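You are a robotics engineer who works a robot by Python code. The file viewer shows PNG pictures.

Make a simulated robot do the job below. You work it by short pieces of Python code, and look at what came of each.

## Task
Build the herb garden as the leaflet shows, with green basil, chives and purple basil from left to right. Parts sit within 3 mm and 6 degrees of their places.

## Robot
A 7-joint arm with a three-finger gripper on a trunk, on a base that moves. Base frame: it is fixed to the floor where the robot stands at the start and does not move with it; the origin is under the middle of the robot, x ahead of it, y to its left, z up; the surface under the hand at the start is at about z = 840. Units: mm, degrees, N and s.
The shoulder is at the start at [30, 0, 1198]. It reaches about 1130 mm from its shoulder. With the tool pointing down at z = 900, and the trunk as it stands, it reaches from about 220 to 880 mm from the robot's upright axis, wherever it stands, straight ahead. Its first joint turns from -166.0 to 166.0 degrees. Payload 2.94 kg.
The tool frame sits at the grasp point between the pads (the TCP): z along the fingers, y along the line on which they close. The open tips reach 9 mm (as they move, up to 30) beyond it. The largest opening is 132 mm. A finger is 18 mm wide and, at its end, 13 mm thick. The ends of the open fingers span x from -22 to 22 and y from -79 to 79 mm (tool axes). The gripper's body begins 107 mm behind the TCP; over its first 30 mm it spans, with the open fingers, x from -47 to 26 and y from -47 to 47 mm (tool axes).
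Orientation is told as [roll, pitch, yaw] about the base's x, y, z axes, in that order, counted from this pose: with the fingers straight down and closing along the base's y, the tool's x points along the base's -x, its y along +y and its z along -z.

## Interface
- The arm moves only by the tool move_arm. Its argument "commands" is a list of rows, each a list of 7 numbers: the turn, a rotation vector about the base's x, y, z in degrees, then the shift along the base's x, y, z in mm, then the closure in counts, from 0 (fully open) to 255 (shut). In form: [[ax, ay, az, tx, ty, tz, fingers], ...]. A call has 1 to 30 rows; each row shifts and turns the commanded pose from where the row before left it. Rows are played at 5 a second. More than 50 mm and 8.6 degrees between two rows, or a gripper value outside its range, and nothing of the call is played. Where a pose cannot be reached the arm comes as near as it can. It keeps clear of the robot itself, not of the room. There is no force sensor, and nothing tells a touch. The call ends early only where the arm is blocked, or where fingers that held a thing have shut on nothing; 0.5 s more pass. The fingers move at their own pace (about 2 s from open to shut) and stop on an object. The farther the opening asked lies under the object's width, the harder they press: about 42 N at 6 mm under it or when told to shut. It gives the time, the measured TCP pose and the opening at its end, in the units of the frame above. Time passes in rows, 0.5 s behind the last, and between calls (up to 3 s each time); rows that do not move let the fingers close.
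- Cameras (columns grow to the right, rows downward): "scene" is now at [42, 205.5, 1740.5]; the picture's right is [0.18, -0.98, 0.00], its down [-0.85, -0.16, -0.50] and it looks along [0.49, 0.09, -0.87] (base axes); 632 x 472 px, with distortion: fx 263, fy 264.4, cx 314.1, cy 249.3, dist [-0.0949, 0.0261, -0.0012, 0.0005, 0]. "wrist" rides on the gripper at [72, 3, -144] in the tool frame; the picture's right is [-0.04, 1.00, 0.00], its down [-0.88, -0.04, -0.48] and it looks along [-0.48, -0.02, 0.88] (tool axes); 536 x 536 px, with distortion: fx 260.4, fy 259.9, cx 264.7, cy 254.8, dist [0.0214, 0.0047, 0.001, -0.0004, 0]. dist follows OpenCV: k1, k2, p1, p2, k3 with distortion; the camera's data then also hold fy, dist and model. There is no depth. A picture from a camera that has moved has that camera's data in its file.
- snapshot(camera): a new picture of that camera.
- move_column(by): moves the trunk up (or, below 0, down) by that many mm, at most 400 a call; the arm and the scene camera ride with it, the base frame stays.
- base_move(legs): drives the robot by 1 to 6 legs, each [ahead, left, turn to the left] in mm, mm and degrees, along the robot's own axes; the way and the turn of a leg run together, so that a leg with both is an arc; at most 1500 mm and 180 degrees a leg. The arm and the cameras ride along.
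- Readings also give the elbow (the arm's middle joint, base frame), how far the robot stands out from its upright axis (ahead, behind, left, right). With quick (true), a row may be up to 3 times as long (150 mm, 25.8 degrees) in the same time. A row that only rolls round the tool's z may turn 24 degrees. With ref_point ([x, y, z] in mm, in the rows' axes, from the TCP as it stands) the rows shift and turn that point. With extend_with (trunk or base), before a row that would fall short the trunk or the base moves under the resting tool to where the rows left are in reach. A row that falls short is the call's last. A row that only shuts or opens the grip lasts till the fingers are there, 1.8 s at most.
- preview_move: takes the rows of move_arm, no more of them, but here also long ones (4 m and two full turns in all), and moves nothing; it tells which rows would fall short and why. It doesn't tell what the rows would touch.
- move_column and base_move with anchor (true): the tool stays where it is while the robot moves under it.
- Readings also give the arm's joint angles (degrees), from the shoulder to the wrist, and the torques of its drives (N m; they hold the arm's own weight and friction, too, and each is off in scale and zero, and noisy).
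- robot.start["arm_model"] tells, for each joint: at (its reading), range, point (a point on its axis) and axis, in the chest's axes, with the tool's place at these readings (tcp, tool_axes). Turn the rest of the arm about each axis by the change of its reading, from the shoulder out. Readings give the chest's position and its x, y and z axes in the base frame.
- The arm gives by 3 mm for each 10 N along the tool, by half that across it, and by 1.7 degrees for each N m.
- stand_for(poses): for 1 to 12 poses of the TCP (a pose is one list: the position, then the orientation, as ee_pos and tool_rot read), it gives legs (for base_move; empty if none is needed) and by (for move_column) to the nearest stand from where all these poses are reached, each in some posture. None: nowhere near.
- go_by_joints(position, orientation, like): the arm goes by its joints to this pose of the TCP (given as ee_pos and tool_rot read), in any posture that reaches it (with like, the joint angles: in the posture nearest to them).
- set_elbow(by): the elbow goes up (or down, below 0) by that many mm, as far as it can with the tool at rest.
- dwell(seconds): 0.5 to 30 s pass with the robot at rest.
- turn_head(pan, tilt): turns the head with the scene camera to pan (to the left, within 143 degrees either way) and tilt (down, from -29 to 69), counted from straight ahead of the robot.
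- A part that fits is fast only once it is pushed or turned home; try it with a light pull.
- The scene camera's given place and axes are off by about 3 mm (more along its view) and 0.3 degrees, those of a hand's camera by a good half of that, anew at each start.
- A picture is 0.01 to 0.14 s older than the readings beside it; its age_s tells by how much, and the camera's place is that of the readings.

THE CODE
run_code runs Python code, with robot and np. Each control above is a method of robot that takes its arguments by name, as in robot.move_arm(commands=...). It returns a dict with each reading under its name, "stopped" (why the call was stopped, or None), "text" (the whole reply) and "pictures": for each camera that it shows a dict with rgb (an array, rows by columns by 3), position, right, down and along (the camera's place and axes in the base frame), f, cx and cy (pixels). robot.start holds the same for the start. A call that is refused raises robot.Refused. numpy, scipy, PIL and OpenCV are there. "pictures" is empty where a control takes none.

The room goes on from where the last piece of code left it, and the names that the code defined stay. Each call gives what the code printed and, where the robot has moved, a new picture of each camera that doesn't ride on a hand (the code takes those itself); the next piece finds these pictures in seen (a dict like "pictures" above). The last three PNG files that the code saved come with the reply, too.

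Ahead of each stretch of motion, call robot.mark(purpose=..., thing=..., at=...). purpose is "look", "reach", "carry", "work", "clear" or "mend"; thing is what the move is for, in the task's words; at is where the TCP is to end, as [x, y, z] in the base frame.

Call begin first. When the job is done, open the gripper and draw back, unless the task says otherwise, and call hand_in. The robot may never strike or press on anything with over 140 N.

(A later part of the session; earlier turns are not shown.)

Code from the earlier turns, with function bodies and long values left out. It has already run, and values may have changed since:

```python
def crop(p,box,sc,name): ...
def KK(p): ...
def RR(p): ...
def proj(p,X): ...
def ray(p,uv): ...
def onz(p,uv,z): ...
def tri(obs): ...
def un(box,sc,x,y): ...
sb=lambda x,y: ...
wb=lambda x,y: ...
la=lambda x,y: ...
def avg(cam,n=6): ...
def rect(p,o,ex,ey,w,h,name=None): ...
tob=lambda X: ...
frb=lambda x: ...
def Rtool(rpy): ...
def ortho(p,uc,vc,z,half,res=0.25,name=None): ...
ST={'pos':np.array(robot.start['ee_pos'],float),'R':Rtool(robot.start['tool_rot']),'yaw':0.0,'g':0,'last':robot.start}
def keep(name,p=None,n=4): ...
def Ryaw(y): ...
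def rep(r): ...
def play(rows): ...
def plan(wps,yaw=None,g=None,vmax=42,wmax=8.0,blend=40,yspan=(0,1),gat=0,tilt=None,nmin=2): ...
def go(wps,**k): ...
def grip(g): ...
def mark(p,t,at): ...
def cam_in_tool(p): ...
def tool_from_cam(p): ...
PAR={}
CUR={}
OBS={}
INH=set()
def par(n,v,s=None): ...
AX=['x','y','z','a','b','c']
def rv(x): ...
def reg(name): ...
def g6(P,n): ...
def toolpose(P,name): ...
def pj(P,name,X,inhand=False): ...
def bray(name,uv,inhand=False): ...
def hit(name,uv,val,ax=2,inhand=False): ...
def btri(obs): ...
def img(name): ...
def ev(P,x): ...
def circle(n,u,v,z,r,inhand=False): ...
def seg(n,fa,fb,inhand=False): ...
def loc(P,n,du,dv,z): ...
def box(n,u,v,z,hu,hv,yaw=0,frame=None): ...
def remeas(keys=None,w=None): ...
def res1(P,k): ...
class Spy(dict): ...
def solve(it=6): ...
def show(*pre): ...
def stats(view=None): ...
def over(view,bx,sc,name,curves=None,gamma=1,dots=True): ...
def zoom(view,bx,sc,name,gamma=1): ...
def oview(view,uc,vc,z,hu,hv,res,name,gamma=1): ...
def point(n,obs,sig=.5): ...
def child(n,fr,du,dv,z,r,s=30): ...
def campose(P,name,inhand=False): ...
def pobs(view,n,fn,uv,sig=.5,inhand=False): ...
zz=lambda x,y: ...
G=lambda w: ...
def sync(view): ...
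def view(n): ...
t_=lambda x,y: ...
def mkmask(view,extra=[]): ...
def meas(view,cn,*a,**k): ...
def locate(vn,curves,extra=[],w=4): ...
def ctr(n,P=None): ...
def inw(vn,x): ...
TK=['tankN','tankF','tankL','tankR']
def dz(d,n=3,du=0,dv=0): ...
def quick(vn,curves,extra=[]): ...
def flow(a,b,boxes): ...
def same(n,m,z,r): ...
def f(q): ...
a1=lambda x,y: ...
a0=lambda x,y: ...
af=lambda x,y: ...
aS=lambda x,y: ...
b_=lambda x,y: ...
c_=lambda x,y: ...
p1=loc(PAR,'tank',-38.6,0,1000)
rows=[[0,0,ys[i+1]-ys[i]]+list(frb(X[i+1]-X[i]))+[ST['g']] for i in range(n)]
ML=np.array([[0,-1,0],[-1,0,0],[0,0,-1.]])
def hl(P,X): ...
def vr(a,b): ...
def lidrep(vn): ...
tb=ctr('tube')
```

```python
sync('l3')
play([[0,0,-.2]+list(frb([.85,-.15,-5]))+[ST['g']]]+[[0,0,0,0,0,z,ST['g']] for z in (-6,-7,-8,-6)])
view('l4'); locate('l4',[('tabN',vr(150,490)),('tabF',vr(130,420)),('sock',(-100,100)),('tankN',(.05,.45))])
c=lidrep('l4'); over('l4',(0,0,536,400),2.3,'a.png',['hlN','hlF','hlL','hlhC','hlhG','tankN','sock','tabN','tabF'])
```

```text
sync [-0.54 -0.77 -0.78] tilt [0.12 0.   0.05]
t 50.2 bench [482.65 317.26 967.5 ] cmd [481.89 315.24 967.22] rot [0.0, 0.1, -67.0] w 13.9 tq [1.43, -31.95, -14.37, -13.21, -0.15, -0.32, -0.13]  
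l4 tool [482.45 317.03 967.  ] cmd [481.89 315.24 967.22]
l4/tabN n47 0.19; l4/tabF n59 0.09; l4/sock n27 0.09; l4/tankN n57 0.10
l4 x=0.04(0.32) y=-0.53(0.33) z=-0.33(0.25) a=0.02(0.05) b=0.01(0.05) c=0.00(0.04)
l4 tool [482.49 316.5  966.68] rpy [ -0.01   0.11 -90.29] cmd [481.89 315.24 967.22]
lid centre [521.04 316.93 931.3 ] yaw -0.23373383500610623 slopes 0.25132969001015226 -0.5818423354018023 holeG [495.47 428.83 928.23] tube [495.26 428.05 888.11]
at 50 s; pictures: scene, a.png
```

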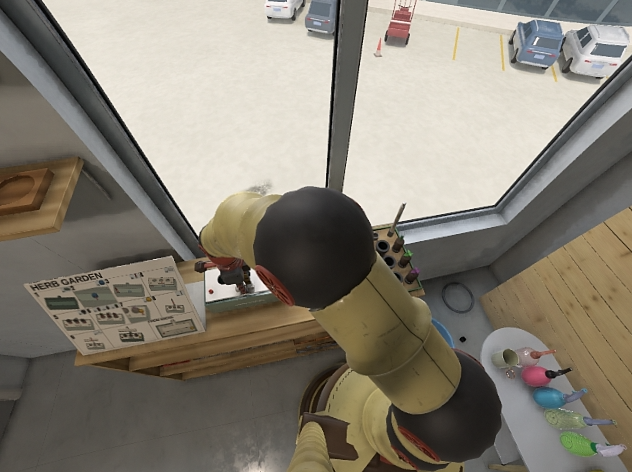

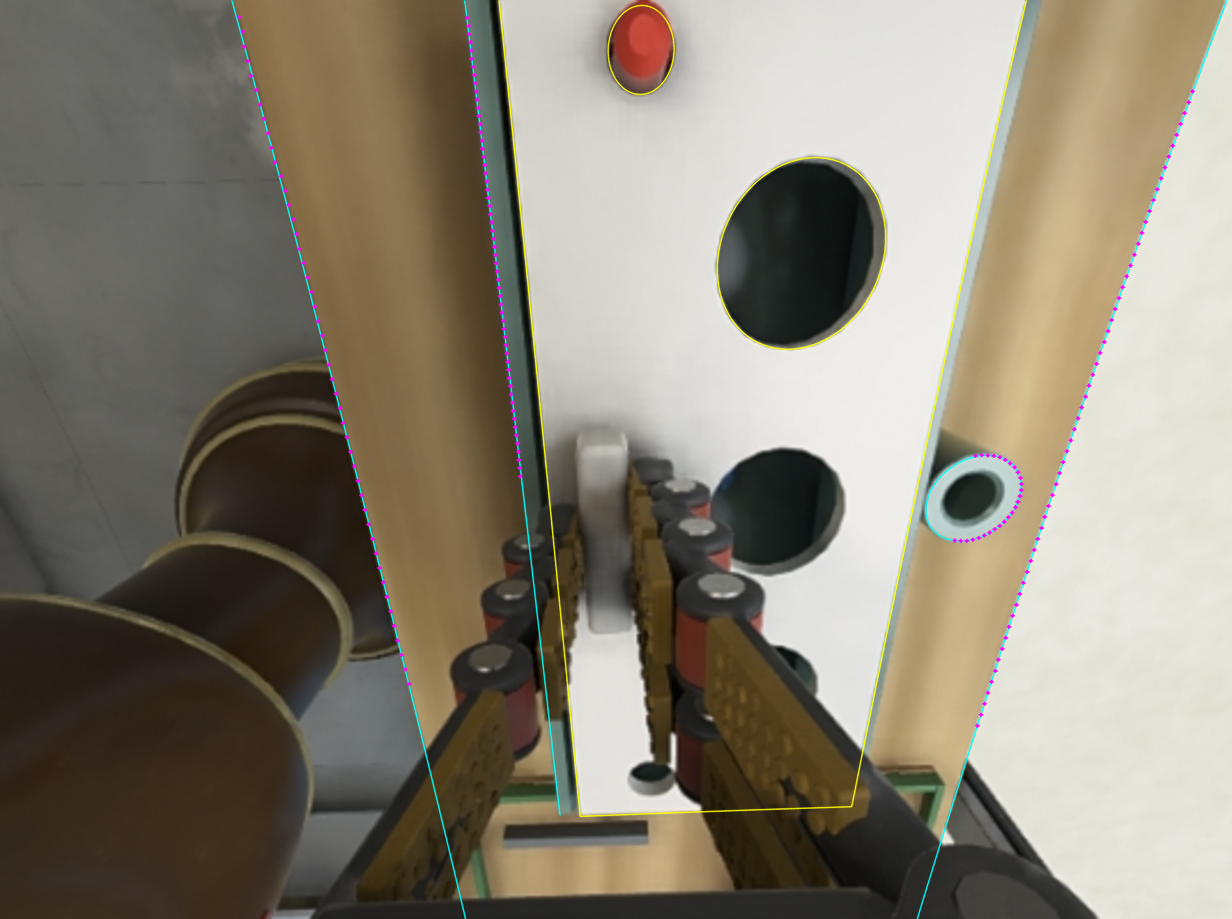

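```python
sync('l4'); mark('work','lid',[482,315.7,951])
play([[0,0,-.15]+list(frb([-.5,-.8,-3]))+[ST['g']]]+[[0,0,0,0,0,z,ST['g']] for z in (-5,-5,-5,-4)])
view('l5'); LT=[('tabN',vr(150,490)),('tabF',vr(130,420)),('sock',(-100,100)),('tankN',(.05,.45)),('tankF',[(.05,.42),(.62,.95)])]
locate('l5',LT)
c=lidrep('l5'); over('l5',(0,0,536,400),2.3,'a.png',['hlN','hlF','hlL','hlhC','hlhG','tankN','tankF','sock'],dots=False)
```

```text
sync [ 0.6   1.26 -0.55] tilt [0.11 0.01 0.26]
t 51.4 bench [482.09 316.96 952.1 ] cmd [481.99 315.7  944.68] rot [0.1, 0.0, -67.4] w 13.9 tq [2.04, -21.76, -10.17, -7.7, -0.5, -0.15, 0.12]  
l5 tool [482.22 315.71 952.15] cmd [481.99 315.7  944.68]
l5/tabN n46 0.28; l5/tabF n56 0.10; l5/sock n29 0.18; l5/tankN n54 0.10; l5/tankF n61 0.03
l5 x=0.09(0.28) y=-0.29(0.29) z=0.01(0.21) a=0.03(0.05) b=-0.02(0.04) c=0.03(0.04)
l5 tool [482.32 315.42 952.16] rpy [  0.19   0.02 -90.63] cmd [481.99 315.7  944.68]
lid centre [521.05 315.54 916.91] yaw -0.5698869064537676 slopes 0.1227118272182679 -0.23425214311146192 holeG [496.15 427.58 913.61] tube [495.27 428.13 888.13]
at 51 s; pictures: scene, a.png
```

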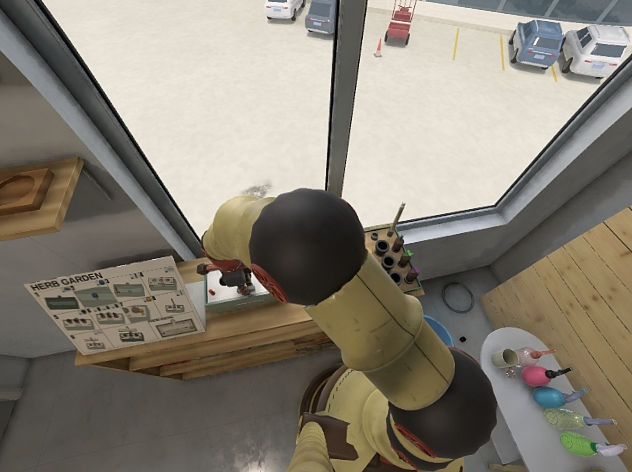

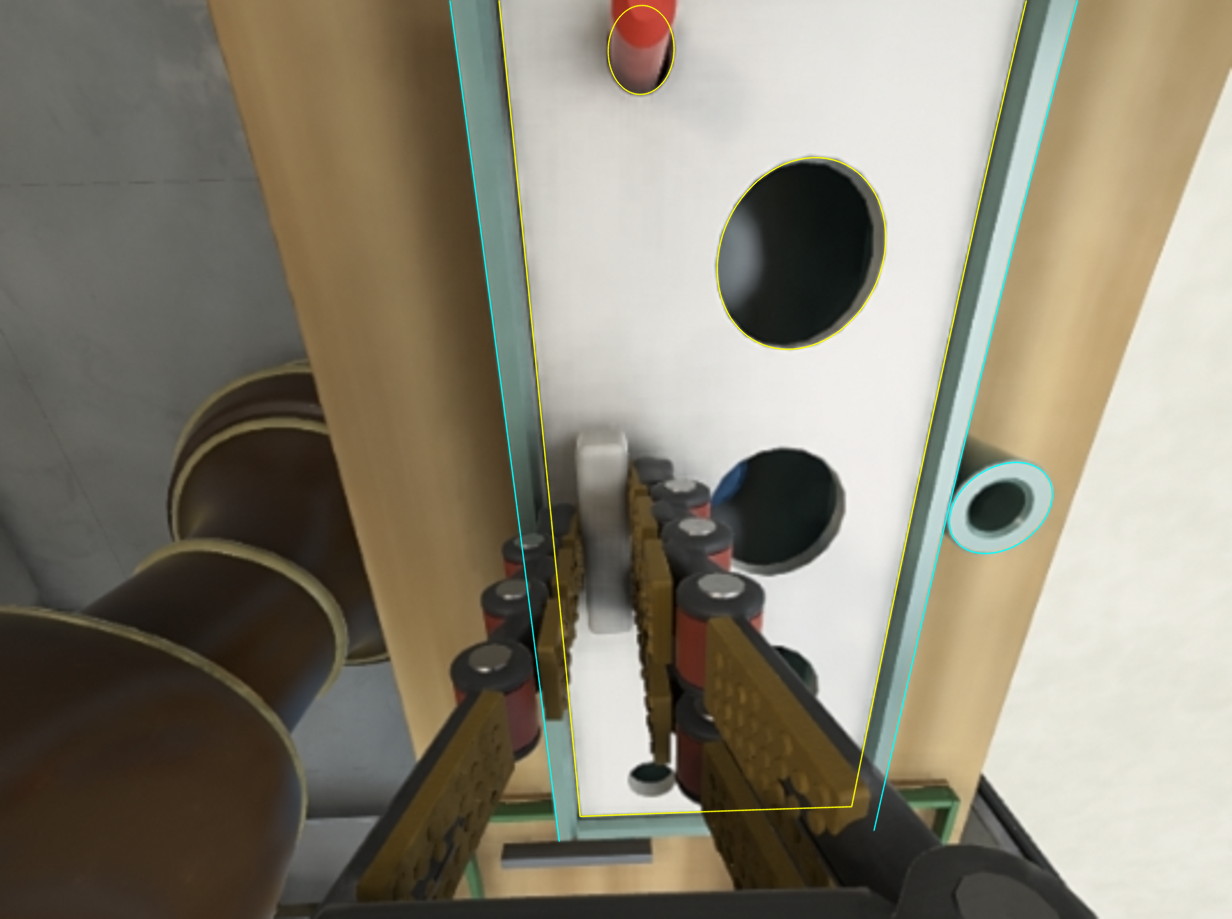

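```python
def pull(d): return play([[0,0,0,0,0,d*f_,ST['g']] for f_ in (.45,.33,.15,.07)])
pull(9.3); view('l6'); locate('l6',LT); lidrep('l6')
print(flow('l5','l6',[(415,190,470,250),(305,60,390,160)]))
```

```text
t 52.6 bench [483.02 314.82 954.4 ] cmd [481.99 315.7  953.98] rot [0.0, 0.2, -67.3] w 13.9 tq [2.08, -31.73, -14.99, -12.24, -0.13, -0.02, -0.08]  
l6 tool [482.24 315.52 954.89] cmd [481.99 315.7  953.98]
l6/tabN n46 0.30; l6/tabF n56 0.09; l6/sock n29 0.10; l6/tankN n54 0.10; l6/tankF n61 0.09
l6 x=-0.23(0.25) y=-0.15(0.27) z=-0.56(0.20) a=0.01(0.05) b=0.03(0.04) c=0.03(0.04)
l6 tool [482.01 315.38 954.33] rpy [ -0.01   0.16 -90.52] cmd [481.99 315.7  953.98]
lid centre [520.63 315.6  918.95] yaw -0.46408683323521654 slopes 0.3622663848062757 -0.5894530797419293 holeG [495.5  427.62 916.  ] tube [495.32 428.12 888.21]
[[-0.65 -0.65  1.  ]
 [-0.02  0.05  1.  ]]
at 53 s; pictures: scene
```

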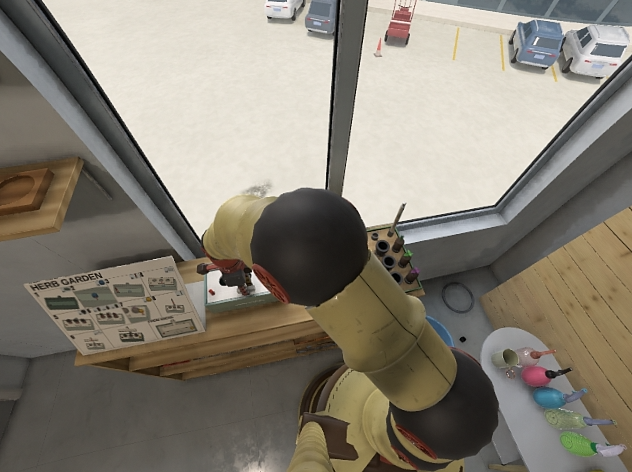

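```python
mark('mend','lid',[482,315.7,952.2])
play([[0,0,0,0,0,z,ST['g']] for z in (6,6,0,-6,-8,-6,-4.5)]); view('l7')
mark('work','lid',[482,315.7,953])
pull(952.8-tob(ST['pos'])[2]); view('l8')
for v_ in ['l7','l8']: locate(v_,LT); lidrep(v_); print(flow('l5',v_,[(415,190,470,250),(305,60,390,160)]))
```

```text
t 54.2 bench [481.85 316.41 953.4 ] cmd [481.99 315.7  941.48] rot [0.2, 0.0, -67.2] w 13.9 tq [1.07, -19.11, -9.52, -8.64, -0.39, -2.18, 0.22]  
l7 tool [482.21 316.08 952.83] cmd [481.99 315.7  941.48]
t 55.1 bench [481.86 316.19 953.5 ] cmd [481.99 315.7  952.8 ] rot [0.1, 0.0, -67.2] w 13.9 tq [1.88, -30.79, -14.06, -11.72, -0.35, 0.65, 0.15]  
l8 tool [482.22 315.84 952.93] cmd [481.99 315.7  952.8 ]
l7/tabN n46 0.30; l7/tabF n55 0.11; l7/sock n29 0.10; l7/tankN n54 0.10; l7/tankF n61 0.01
l7 x=0.05(0.23) y=-0.45(0.25) z=-0.76(0.19) a=0.02(0.05) b=0.04(0.04) c=-0.05(0.04)
l7 tool [482.26 315.62 952.07] rpy [  0.18   0.07 -90.57] cmd [481.99 315.7  952.8 ]
lid centre [521.03 315.71 916.8 ] yaw -0.5195857968271486 slopes 0.21353349859259652 -0.27045612722122314 holeG [496.02 427.76 913.61] tube [495.34 428.16 888.32]
[[0.33 0.33 1.  ]
 [0.13 0.06 1.  ]]
l8/tabN n45 0.30; l8/tabF n55 0.11; l8/sock n29 0.10; l8/tankN n53 0.10; l8/tankF n61 0.02
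l8 x=0.09(0.22) y=-0.35(0.24) z=-0.75(0.19) a=0.01(0.05) b=0.03(0.04) c=-0.02(0.04)
l8 tool [482.32 315.49 952.18] rpy [  0.11   0.06 -90.52] cmd [481.99 315.7  952.8 ]
lid centre [521.08 315.58 916.86] yaw -0.46835552572988753 slopes 0.19949747598002432 -0.40159192239059394 holeG [495.96 427.61 913.68] tube [495.36 428.18 888.41]
[[0.45 0.25 1.  ]
 [0.17 0.02 1.  ]]
at 55 s; pictures: scene
```

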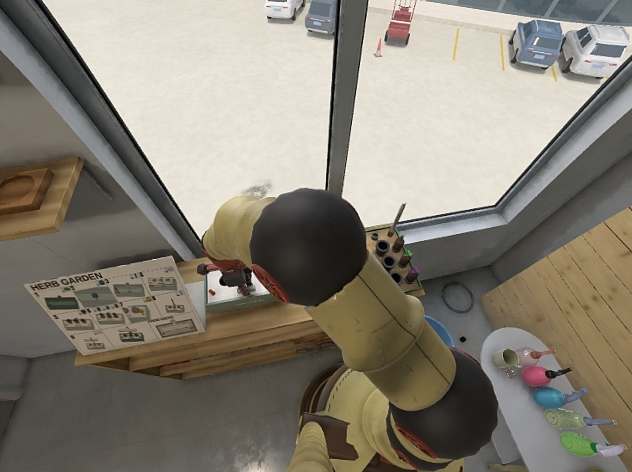

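```python
for k in [k for k in OBS if k[0] in('l6','l7','l8')]: del OBS[k]
show('pot1','pot2','pot3','pot1i','fhb','cap')
for n in ['pot1','pot2','pot3']:
    for dz_ in (5,10,15): circle(n+'_%d'%dz_,n+'.u',n+'.v',lambda P,d=dz_:P['pot1.z']-d,'pot1.r')
over('v3',(0,40,170,210),7,'a.png',[],.4); over('v2',(30,0,200,190),6,'b.png',[],.4); over('v0',(110,105,220,240),8,'c.png',[],.45)
```

```text
pot1 u=561.20(0.32) v=-196.78(0.34) z=896.36(0.74) r=26.23(0.07)
pot2 u=493.91(0.34) v=-197.19(0.35) z=895.91(0.75) r=25.54(0.08)
pot3 u=426.19(0.40) v=-195.86(0.62) z=895.88(1.41) r=26.27(0.22)
pot1i r=17.58(0.06)
fhb z=847.18(0.82)
cap u=563.37(0.31) v=-143.43(0.29) z=870.34(0.81) r=13.15(0.05)
at 55 s; pictures: a.png, b.png, c.png
```

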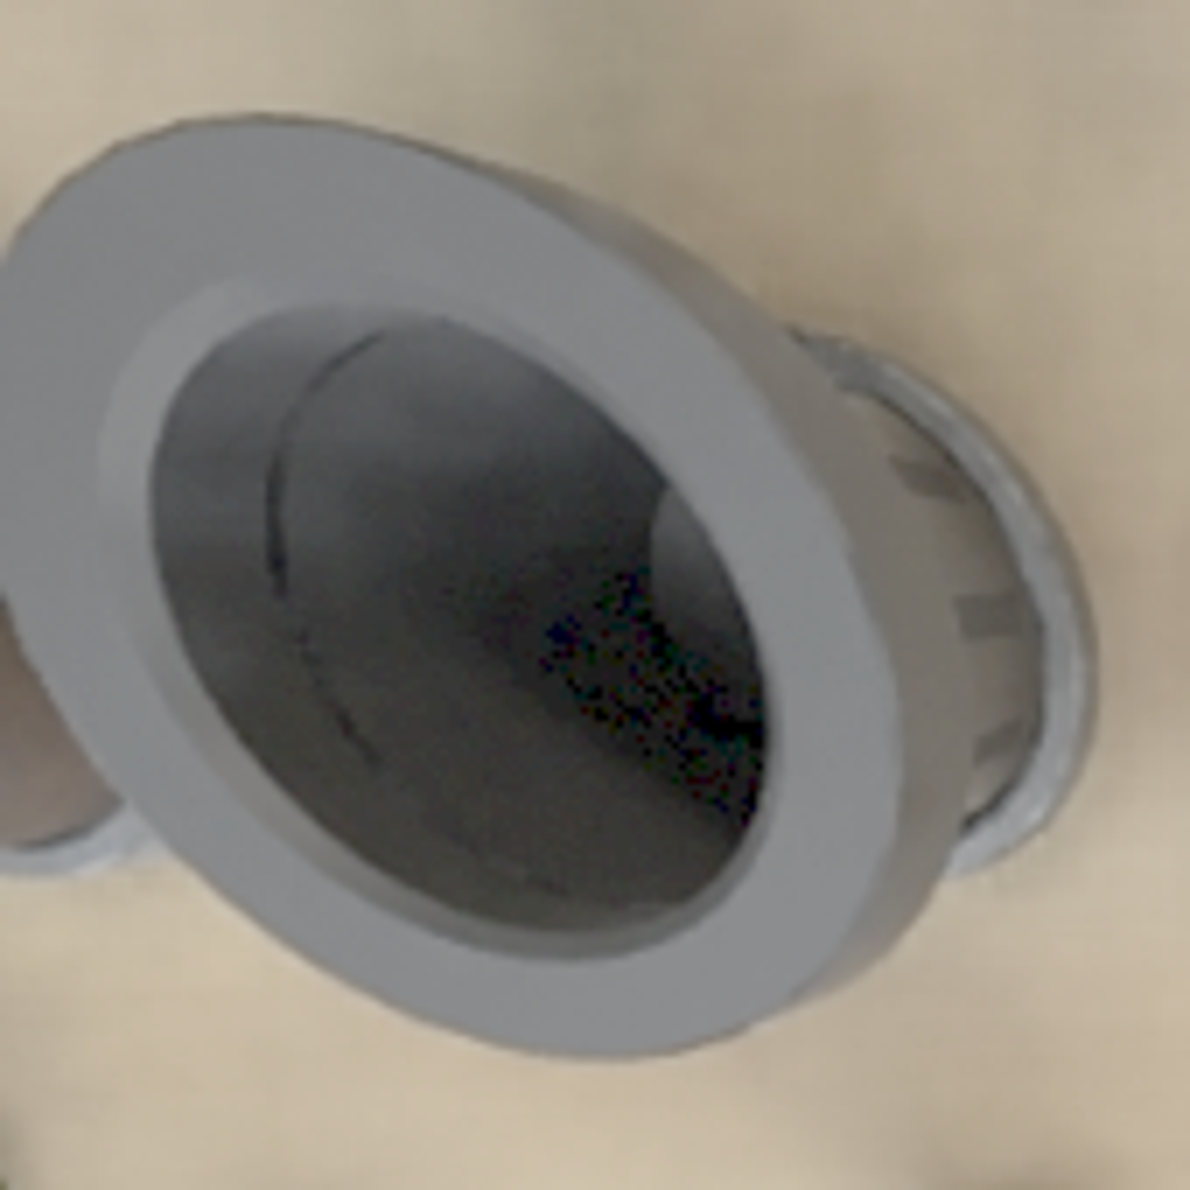

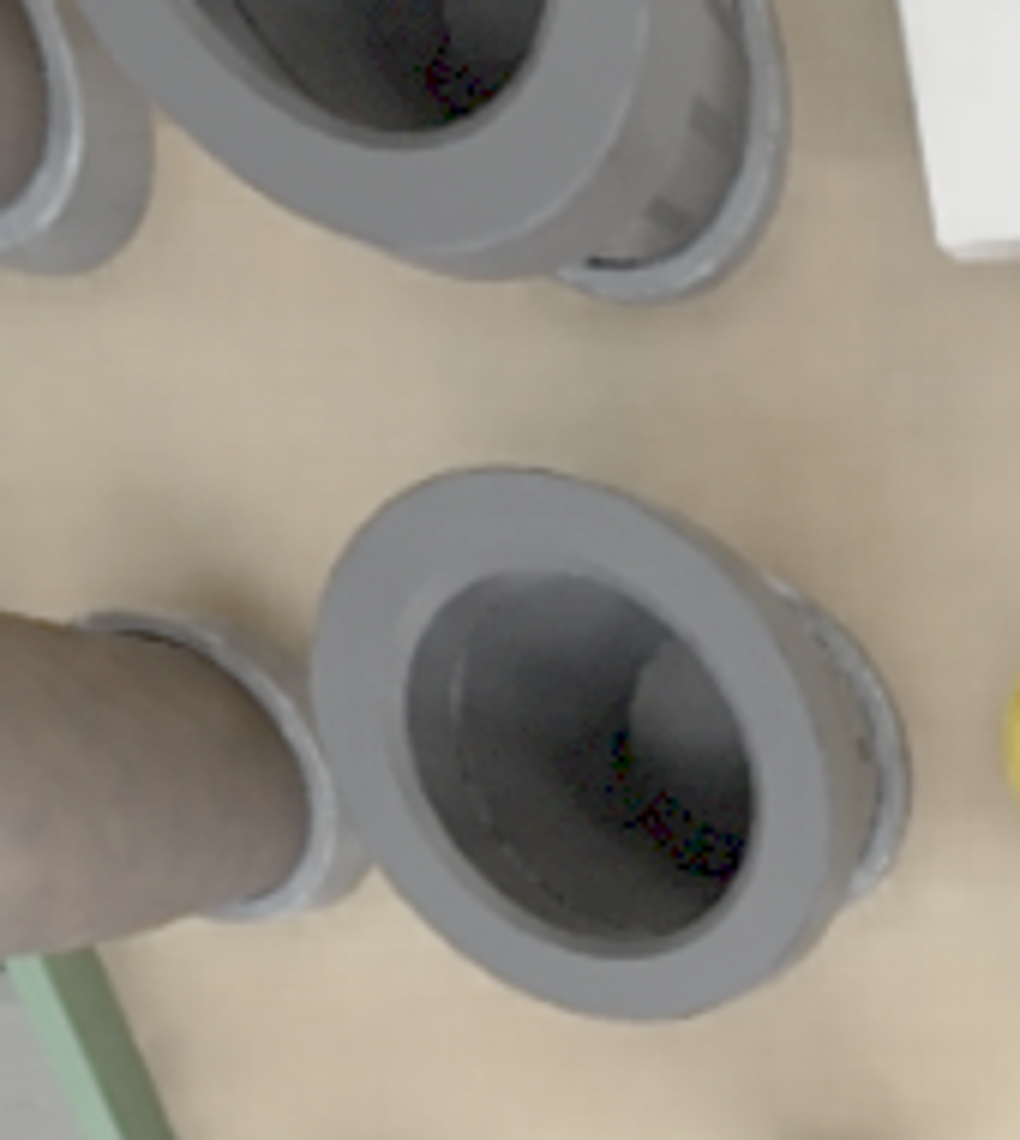

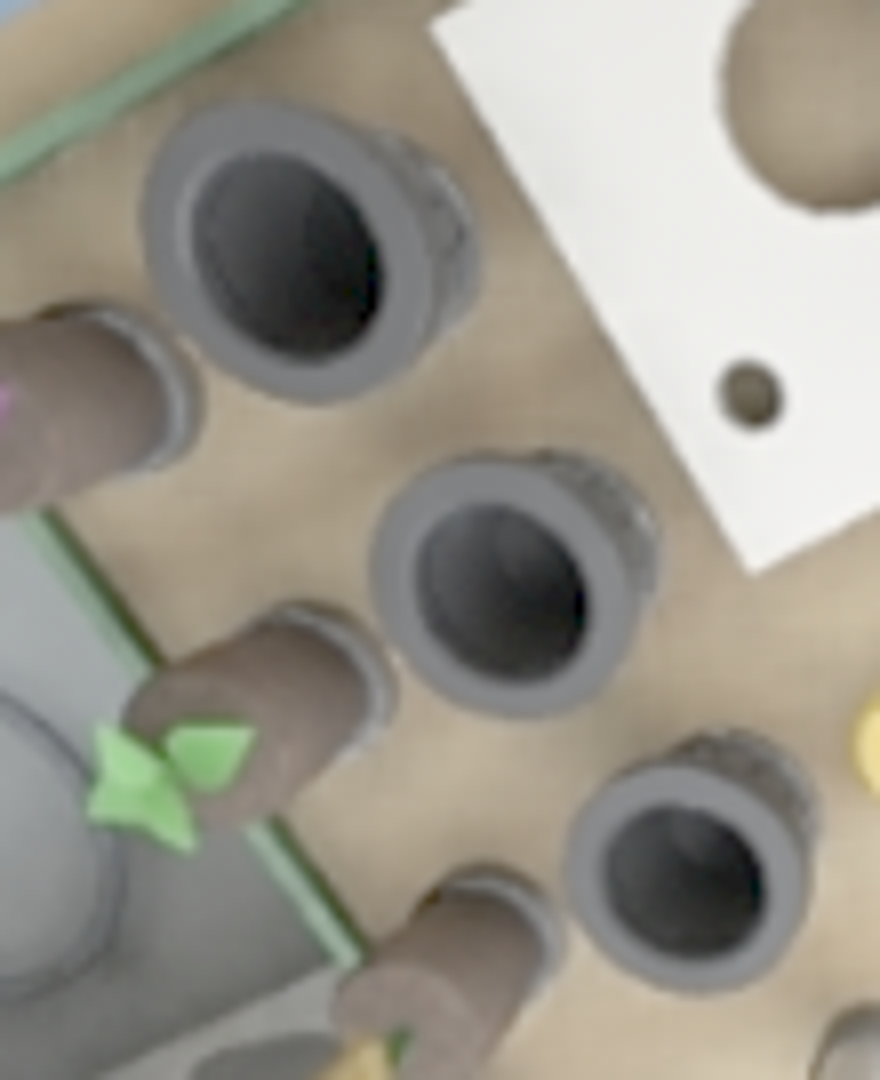

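```python
# refine pots: same z and radii; bore edge lies under a chamfer
for n in ['pot1','pot2','pot3']:
    circle(n,n+'.u',n+'.v','pot1.z','pot1.r'); circle(n+'i',n+'.u',n+'.v',lambda P:P['pot1.z']-2,'pot1i.r')
PAR['pot1i.r']=16.7
remeas([k for k in OBS if k[1].startswith('pot')],w=2); solve(); remeas([k for k in OBS if k[1].startswith('pot')],w=1.3); solve(); show('pot1','pot1i','pot2','pot3')
circle('fl','pot1.u','pot1.v',884,'pot1.r'); circle('fli','pot1.u','pot1.v','fl.z','pot1i.r')
for n,u_ in [('chv',561),('grn',493.5),('pur',425.5)]: circle(n,u_,-265,906,16); circle(n+'h',n+'.u',n+'.v',858,19)
over('v3',(0,40,170,210),5,'a.png',['fl','fli','pot1i'],.4,False); over('v1',(0,0,210,180),6,'b.png',['chv','grn','chvh','grnh'],.55);over('f1',(110,0,300,170),6,'c.png',['chv','grn','chvh','grnh'],.55)
print('leaf',btri([('v1',wb(132,77)),('v0',un((110,105),8,256,728))]),'chive tip',btri([('v1',wb(97,303)),('f1',t_(327,304))]))
```

```text
pot1 u=561.11(0.34) v=-197.15(0.35) z=897.00(0.72) r=25.78(0.06)
pot1i r=17.58(0.04)
pot2 u=493.65(0.34) v=-196.73(0.34) z=895.91(0.75) r=25.54(0.08)
pot3 u=426.06(0.39) v=-196.16(0.38) z=895.88(1.41) r=26.27(0.22)
leaf (array([ 493.29, -243.97,  922.32]), [[0.8, 0.0], [-0.3, 0.2]]) chive tip (array([ 564.42, -272.02,  947.22]), [[0.0, 0.1], [-0.0, -0.1]])
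at 55 s; pictures: a.png, b.png, c.png
```

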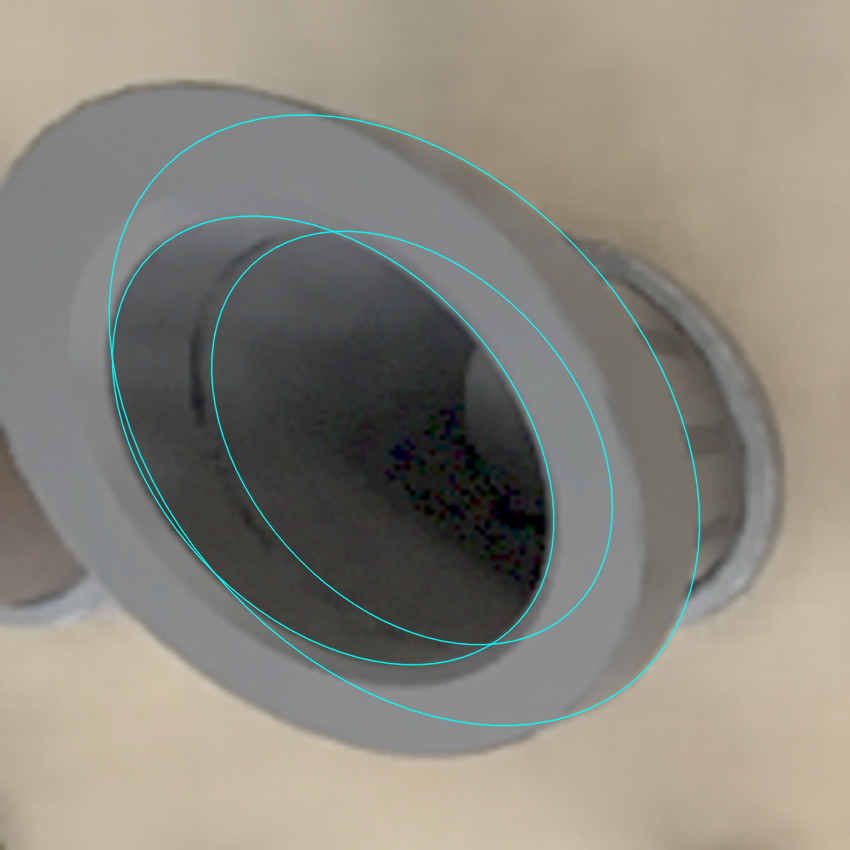

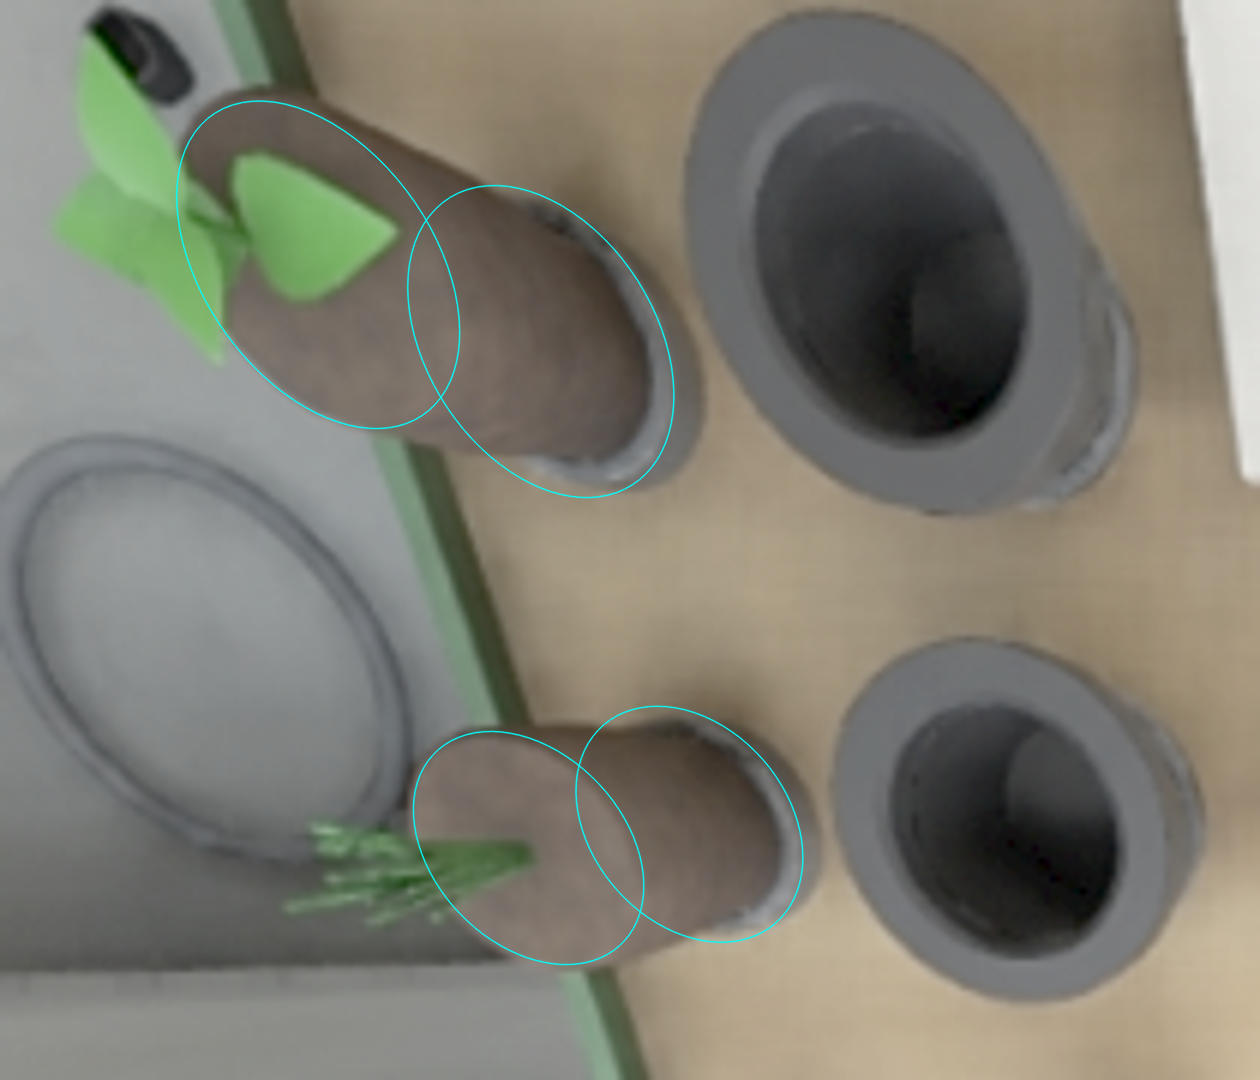

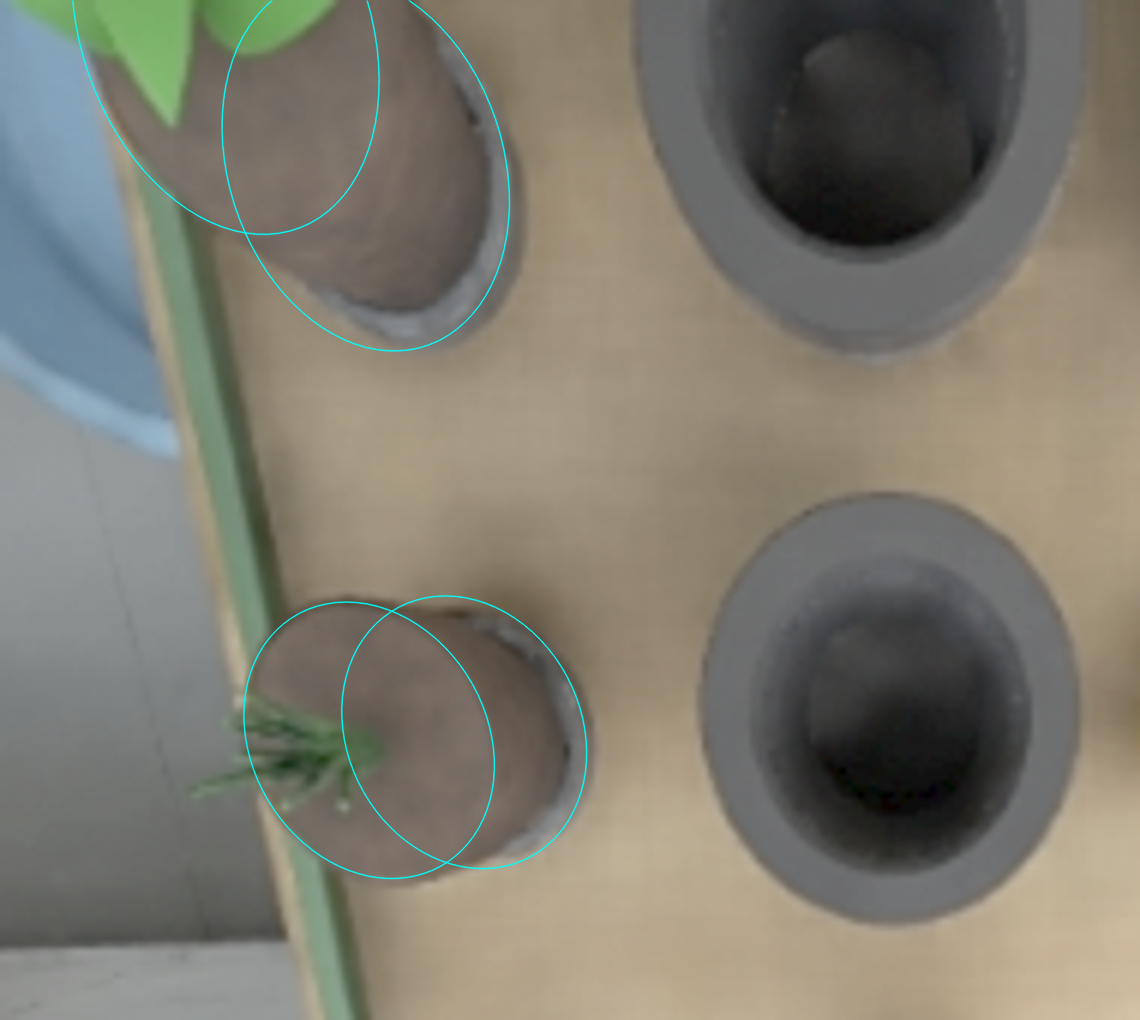

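```python
def foot(c,phi,w,th=14):
    pts_=[]
    for (x0,x1,y0,y1) in [(-22,22,w/2,w/2+th),(-9,9,-w/2-th,-w/2)]:
        pts_+= [[x,y] for x in np.linspace(x0,x1,23) for y in np.linspace(y0,y1,8)]
    a=np.radians(phi); return np.array(c[:2])+np.array(pts_)@np.array([[-np.cos(a),-np.sin(a)],[-np.sin(a),np.cos(a)]])
def clear(F,circs=[],rects=[]):
    d=[np.linalg.norm(F-[u,v],axis=1).min()-r for u,v,r in circs]
    for u,v,hu,hv in rects:
        q=np.abs(F-[u,v])-[hu,hv]; d.append((np.linalg.norm(np.maximum(q,0),axis=1)+np.minimum(q.max(1),0)).min())
    return min(d)
phis=np.arange(-90,91,10); print('phi   ',phis)
PL=[(561,-265,18),(493.5,-265,21),(425.5,-264.5,21)]; PT={n:(PAR[n+'.u'],PAR[n+'.v'],26) for n in ['pot1','pot2','pot3']}
for n,oth in [('pot3',['pot2']),('pot2',['pot1']),('pot1',[]),('pot1',['pot2']),('pot2',['pot3'])]:
    print(n,oth,np.array([clear(foot(PT[n],p_,60,16),PL+[PT[o] for o in oth]) for p_ in phis]).round().astype(int))
for dv,oth in [(70,[]),(0,[70]),(-70,[0]),(0,[]),(70,[0])]:
    print(dv,oth,np.array([clear(foot((14,dv),p_,58),[(14,o,26) for o in oth]+[(-26,112,6)],[(-38.5,0,7,29),(80,0,22,140)]) for p_ in phis]).round().astype(int))
```

```text
phi    [-90 -80 -70 -60 -50 -40 -30 -20 -10   0  10  20  30  40  50  60  70  80  90]
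pot3 ['pot2'] [-4 -6 -9 -9 -3  4  7  2  1  1  0  2  8 15  9  1 -4 -5 -4]
pot2 ['pot1'] [-5 -6 -9 -9 -4  4  7  2  0  1  0  2  7 15  9  1 -4 -5 -5]
pot1 [] [37 35 31 28 25 17 10  5  3  4  3  5 10 17 25 32 37 36 30]
pot1 ['pot2'] [-5 -5 -3  2  9 17 10  5  3  4  3  5 10  3 -4 -9 -8 -5 -5]
pot2 ['pot3'] [-4 -5 -3  2  9 14  7  2  0  1  0  2  7  3 -4 -9 -8 -5 -4]
70 [] [ 1 -2 -4 -4 -3  0  3  9 15 12  5  4  7  9  5  2  1  0  1]
0 [70] [ 1 -2 -4 -4 -3 -1 -4 -3  0  1  0 -3 -4 -1 -2 -3 -2 -1  1]
-70 [0] [ 1 -2 -4 -4 -3 -1 -4 -3  0  1  0 -3 -4 -1  5  2  1  0  1]
0 [] [ 1 -2 -4 -4 -3  0  3  9 15 22 18 11  5  1 -2 -3 -2 -1  1]
70 [0] [ 1 -2 -4 -4 -3  0  3  1  0  1  0  1  5  9  5  2  1  0  1]
at 55 s; pictures: none, as the robot has not moved
```

```python
mark('clear','lid',[482,315.7,1000])
grip(G(18.6)); assert ST['last']['width']>16
mark('reach','basket',[426,-196.2,917.5])
go([[482,315.7,1005],[430,-130,1000],[426,-196.2,955]],blend=[25,40],yaw=63.3,yspan=(.06,1),g=G(62),gat=.12)
view('p1')
locate('p1',[('pot3',None),('pot2',(-120,100)),('pot1',(-120,80)),('lampF',[(.04,.4),(.6,.96)]),('tabN',vr(-280,0))])
over('p1',(0,0,536,400),2.3,'a.png'); show('pot3','pot2','pot1')
```

```text
t 55.9 bench [481.55 316.21 953.6 ] cmd [481.99 315.7  952.8 ] rot [-0.1, 0.0, -67.2] w 18.4 tq [0.41, -29.62, -14.66, -12.46, -0.16, 0.01, -0.13]  
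t 60.5 bench [ 426.03 -196.22  955.6 ] cmd [ 426.  -196.2  955. ] rot [0.3, 0.2, 63.3] w 62.0 tq [0.29, -22.4, -12.94, -10.01, -0.13, 0.07, -0.09]  
p1 tool [ 425.64 -196.94  955.68] cmd [ 426.  -196.2  955. ]
p1/pot3 n57 0.16; p1/pot2 n14 0.13; p1/lampF n4 0.08; p1/tabN n60 0.15
p1 x=0.60(0.33) y=-0.48(0.32) z=0.84(0.36) a=0.00(0.06) b=-0.02(0.06) c=0.00(0.04)
p1 tool [ 426.24 -197.42  956.52] rpy [ 0.23  0.25 39.94] cmd [ 426.  -196.2  955. ]
pot3 u=425.64(0.33) v=-196.12(0.32) z=895.88(1.41) r=26.27(0.22)
pot2 u=493.39(0.31) v=-196.79(0.30) z=895.91(0.75) r=25.54(0.08)
pot1 u=560.94(0.31) v=-197.25(0.30) z=896.75(0.70) r=25.80(0.05)
at 60 s; pictures: scene, a.png
```

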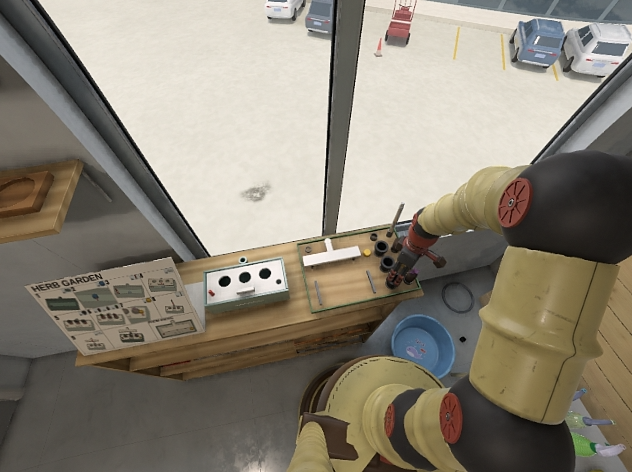

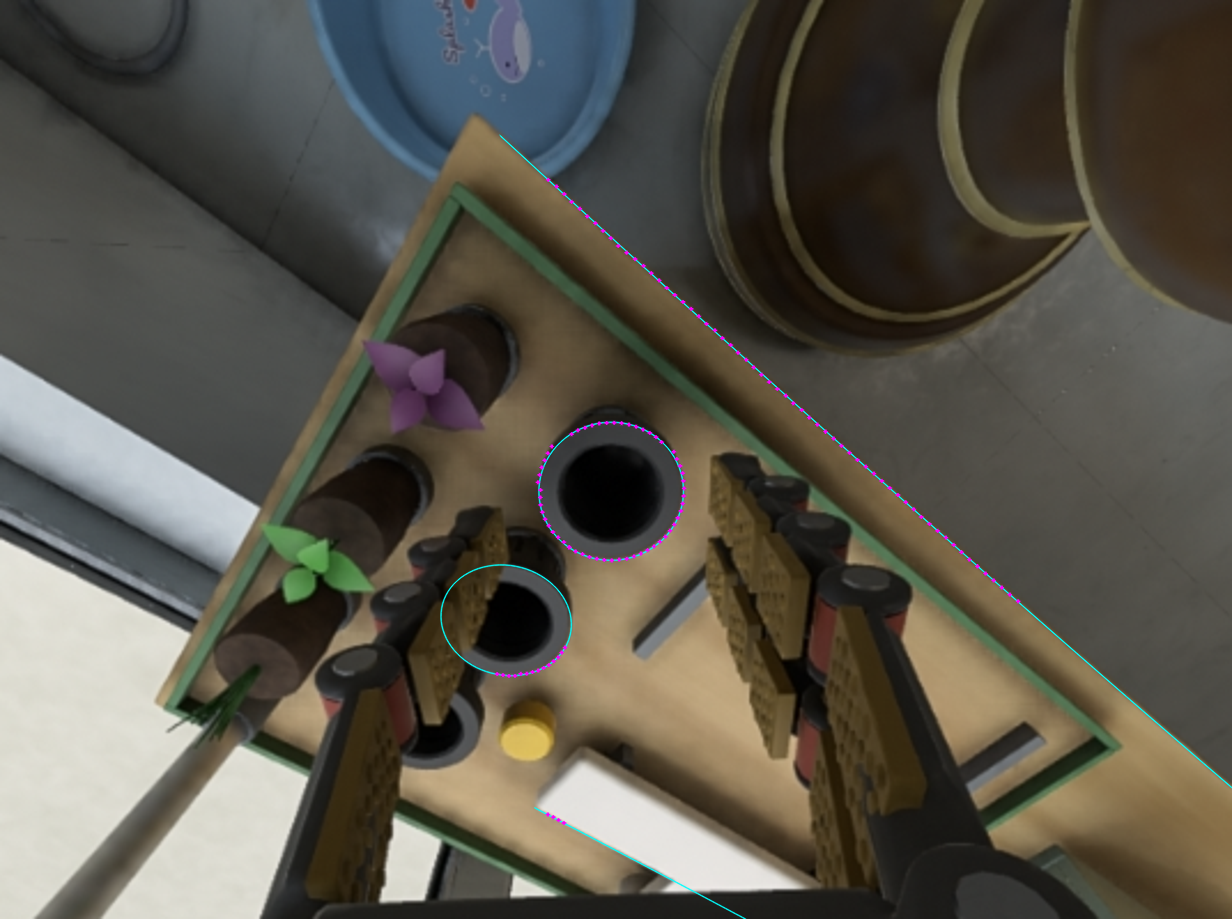

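```python
# model of the lid as placed (turned half round)
for k_,x in dict(u=521,v=315.6,yaw=179.5,z=921).items(): par('L.'+k_,x,1.)
for n in ['hA','hB','hC','hF','hG']:
    circle('L'+n,lambda P,n=n:loc(P,'L',P[n+'.du'],P[n+'.dv'],0)[0],lambda P,n=n:loc(P,'L',P[n+'.du'],P[n+'.dv'],0)[1],'L.z',n+'.r')
sync('p1'); go([[425.7,-196.1,917.5]],vmax=20); grip(G(44)); view('p2'); assert ST['last']['width']>48
h=ctr('LhB'); mark('carry','basket',[h[0],h[1],953.5])
go([[425.7,-196.1,1020],[h[0],h[1],1020],[h[0],h[1],1000]],blend=[50,10],yaw=38.3,yspan=(.12,.9))
view('p3'); EP=[((-27,27),(-27,27),(20,33)),((-21,21),(-21,21),(30,71))]
locate('p3',TK+['LhA','LhC',('LhF',(0,180))],EP)
circle('hb',0,0,(20.7,.7),'pot1.r',True); circle('hbb',0,0,(68,1.5),(20,1),True)
over('p3',(0,0,536,400),2.3,'a.png'); over('p3',(200,150,330,280),8,'b.png',['hb','hbb','LhB'],.6)
```

```text
sync [ 0.24 -1.22  1.52] tilt [ 0.01  0.34 -0.06]
t 61.3 bench [ 426.74 -194.56  916.6 ] cmd [ 425.7 -196.1  917.5] rot [0.2, 0.2, 63.3] w 62.0 tq [0.57, -22.7, -12.38, -8.15, -0.06, 0.12, -0.1]  
t 63.5 bench [ 425.93 -193.67  916.1 ] cmd [ 425.7 -196.1  917.5] rot [0.2, 0.1, 63.3] w 50.4 tq [-0.24, -20.99, -10.76, -8.28, -0.08, 0.11, -0.14]  
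p2 tool [ 426.13 -194.5   916.39] cmd [ 425.7 -196.1  917.5]
t 67.6 bench [535.49 316.07 999.1 ] cmd [ 534.82  315.66 1000.  ] rot [0.2, 0.0, 38.7] w 50.4 tq [1.29, -32.25, -14.94, -13.61, 0.05, 0.04, -0.14]  
p3 tool [535.34 316.22 998.36] cmd [ 534.82  315.66 1000.  ]
p3/tankN n60 0.08; p3/tankF n15 0.10; p3/tankL n49 0.09; p3/tankR n59 0.09; p3/LhA n60 0.14; p3/LhC n14 0.15; p3/LhF n17 0.08
p3 x=0.22(0.21) y=-0.14(0.24) z=0.34(0.19) a=-0.01(0.05) b=0.02(0.05) c=-0.04(0.04)
p3 tool [535.56 316.08 998.7 ] rpy [ 0.24  0.12 15.38] cmd [ 534.82  315.66 1000.  ]
at 68 s; pictures: scene, a.png, b.png
```

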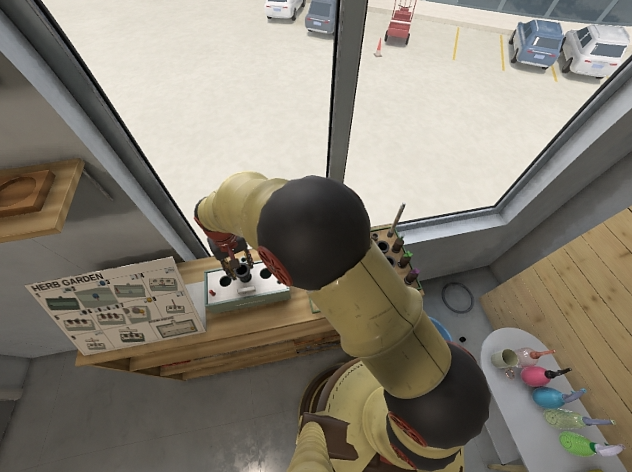

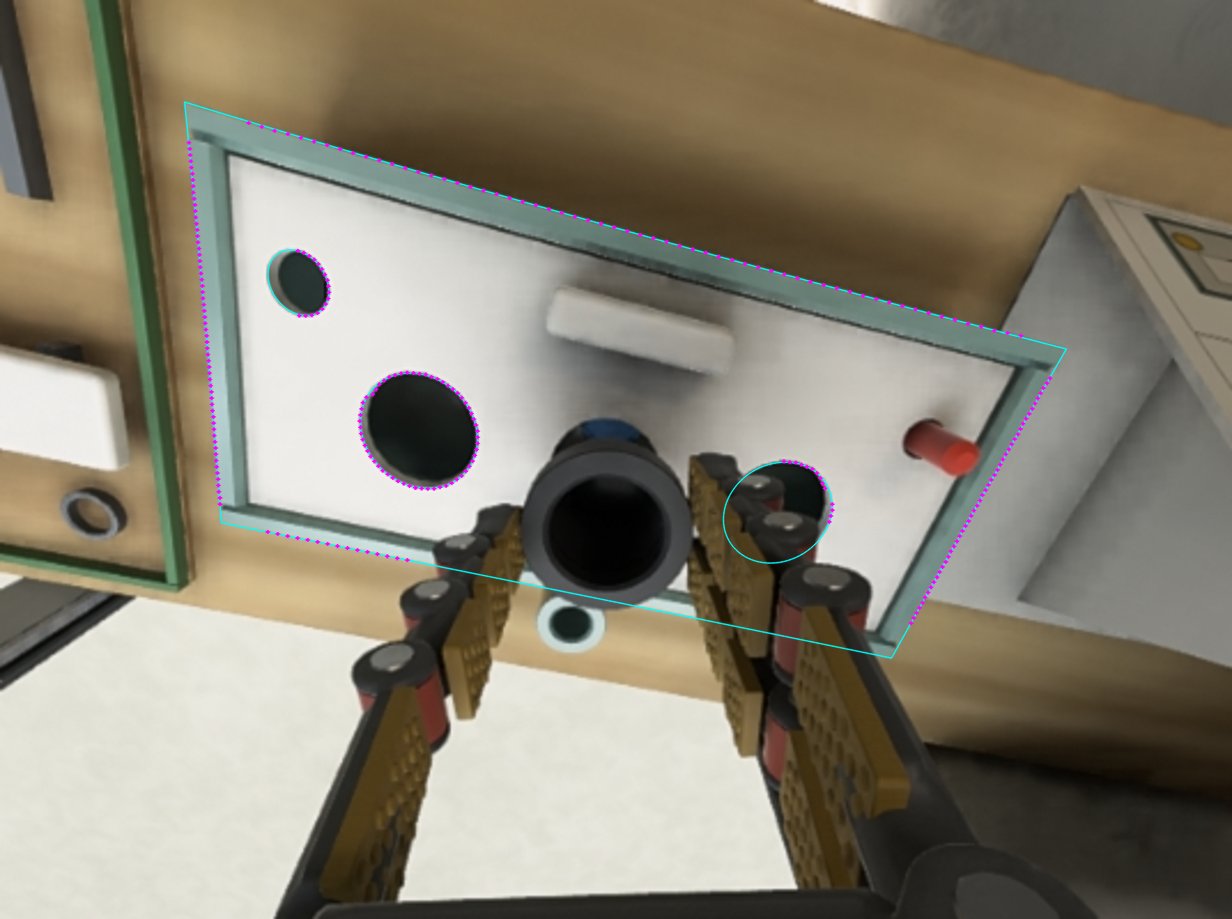

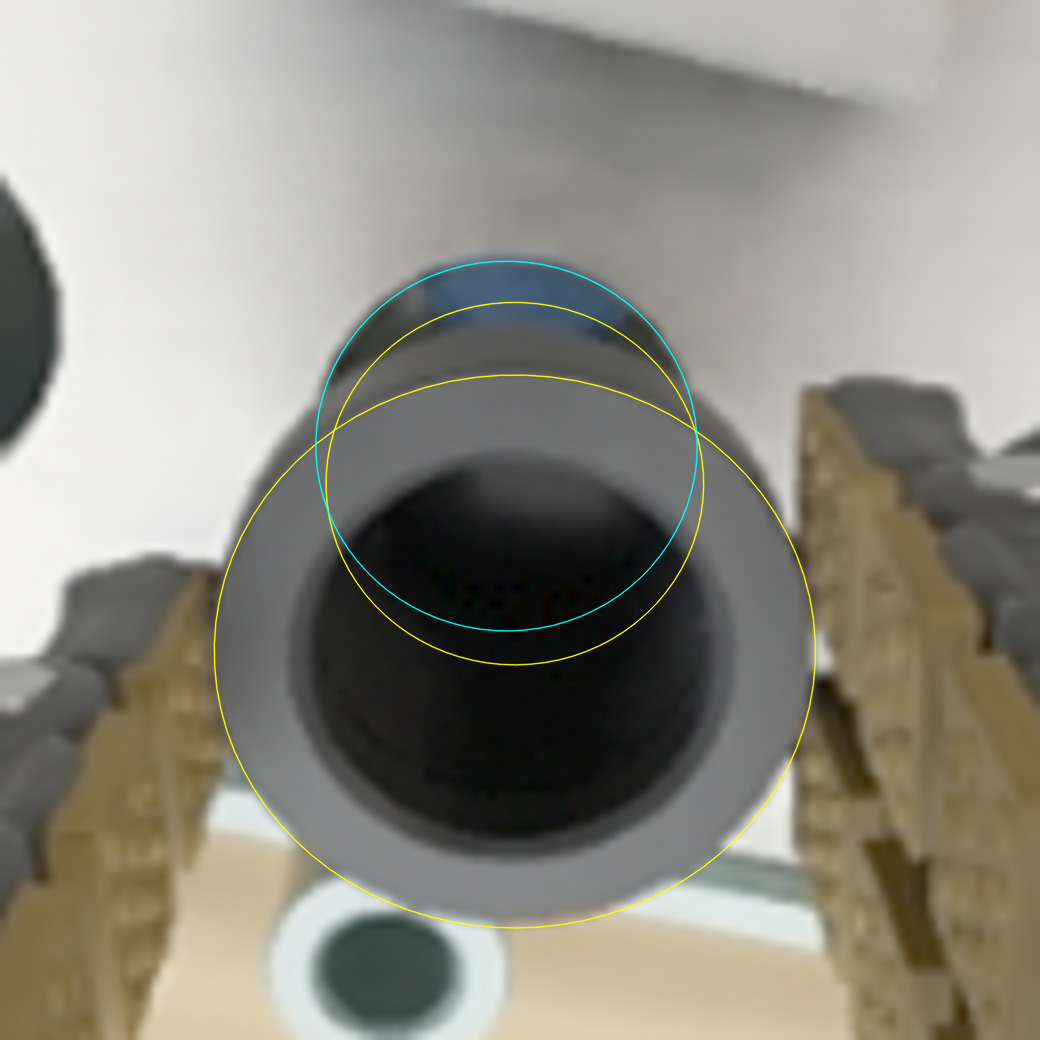

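```python
def fitpot(vn,zin):
    for k in [k for k in OBS if k[1] in('hb','hbi')]: del OBS[k]
    circle('hb',0,0,(zin,.5),(25.6,.3),True); circle('hbi','hb.u','hb.v',lambda P:P['hb.z']+12,'hb.r',True)
    meas(vn,'hb',(115,245),w=2.5); meas(vn,'hbi',[(-70,-35),(35,70)],w=2.5); solve(); show('hb'); stats(vn)
fitpot('p3',19.7); show('L'); sync('p3'); d=ctr('LhB')-inw('p3',ctr('hb')+[0,0,12]); print(d)
def seat(d,over_=6,first=4):
    tot=d[2]-over_+first; n=max(4,int(abs(tot)/9)+1); wv=np.r_[.7,np.ones(n-3),.7,.4]
    return play([[0,0,0]+list(frb([d[0],d[1],-first]))+[ST['g']]]+[[0,0,0,0,0,tot*x/wv.sum(),ST['g']] for x in wv])
mark('carry','basket',tob(ST['pos'])+d)
seat(d); view('p4'); locate('p4',TK+['LhA','LhC',('LhF',(0,180))],EP); print(inw('p4',ctr('hb')+[0,0,12]),ctr('LhB'))
over('p4',(100,80,440,340),3.5,'b.png',['hb','hbi'],.7)
```

```text
hb u=0.93(0.38) v=-0.26(0.20) z=19.66(0.48) r=25.69(0.12)
p3/tankN n60 0.08; p3/tankF n15 0.10; p3/tankL n49 0.09; p3/tankR n59 0.09; p3/LhA n60 0.14; p3/LhC n14 0.15; p3/LhF n17 0.08; p3/hb n29 0.12; p3/hbi n15 0.08
L u=520.60(0.27) v=315.16(0.28) yaw=179.54(0.10) z=921.37(0.60)
sync [ 0.74  0.42 -1.3 ] tilt [0.2  0.18 0.38]
[ -0.21  -0.47 -45.68]
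t 69.2 bench [535.41 316.64 952.7 ] cmd [535.35 315.6  947.03] rot [0.2, -0.1, 38.7] w 50.4 tq [1.05, -23.37, -11.85, -10.17, -0.02, -1.61, -0.08]  
p4 tool [534.94 316.32 952.3 ] cmd [535.35 315.6  947.03]
p4/tankN n60 0.12; p4/tankF n29 0.10; p4/tankL n55 0.11; p4/tankR n59 0.10; p4/LhA n59 0.17; p4/LhC n15 0.18; p4/LhF n21 0.20
p4 x=-0.14(0.19) y=-0.25(0.21) z=0.38(0.17) a=-0.01(0.05) b=0.04(0.05) c=0.04(0.03)
p4 tool [534.8  316.07 952.68] rpy [ 0.17  0.07 15.43] cmd [535.35 315.6  947.03]
[533.96 315.69 921.04] [534.23 315.28 921.21]
at 69 s; pictures: scene, b.png
```

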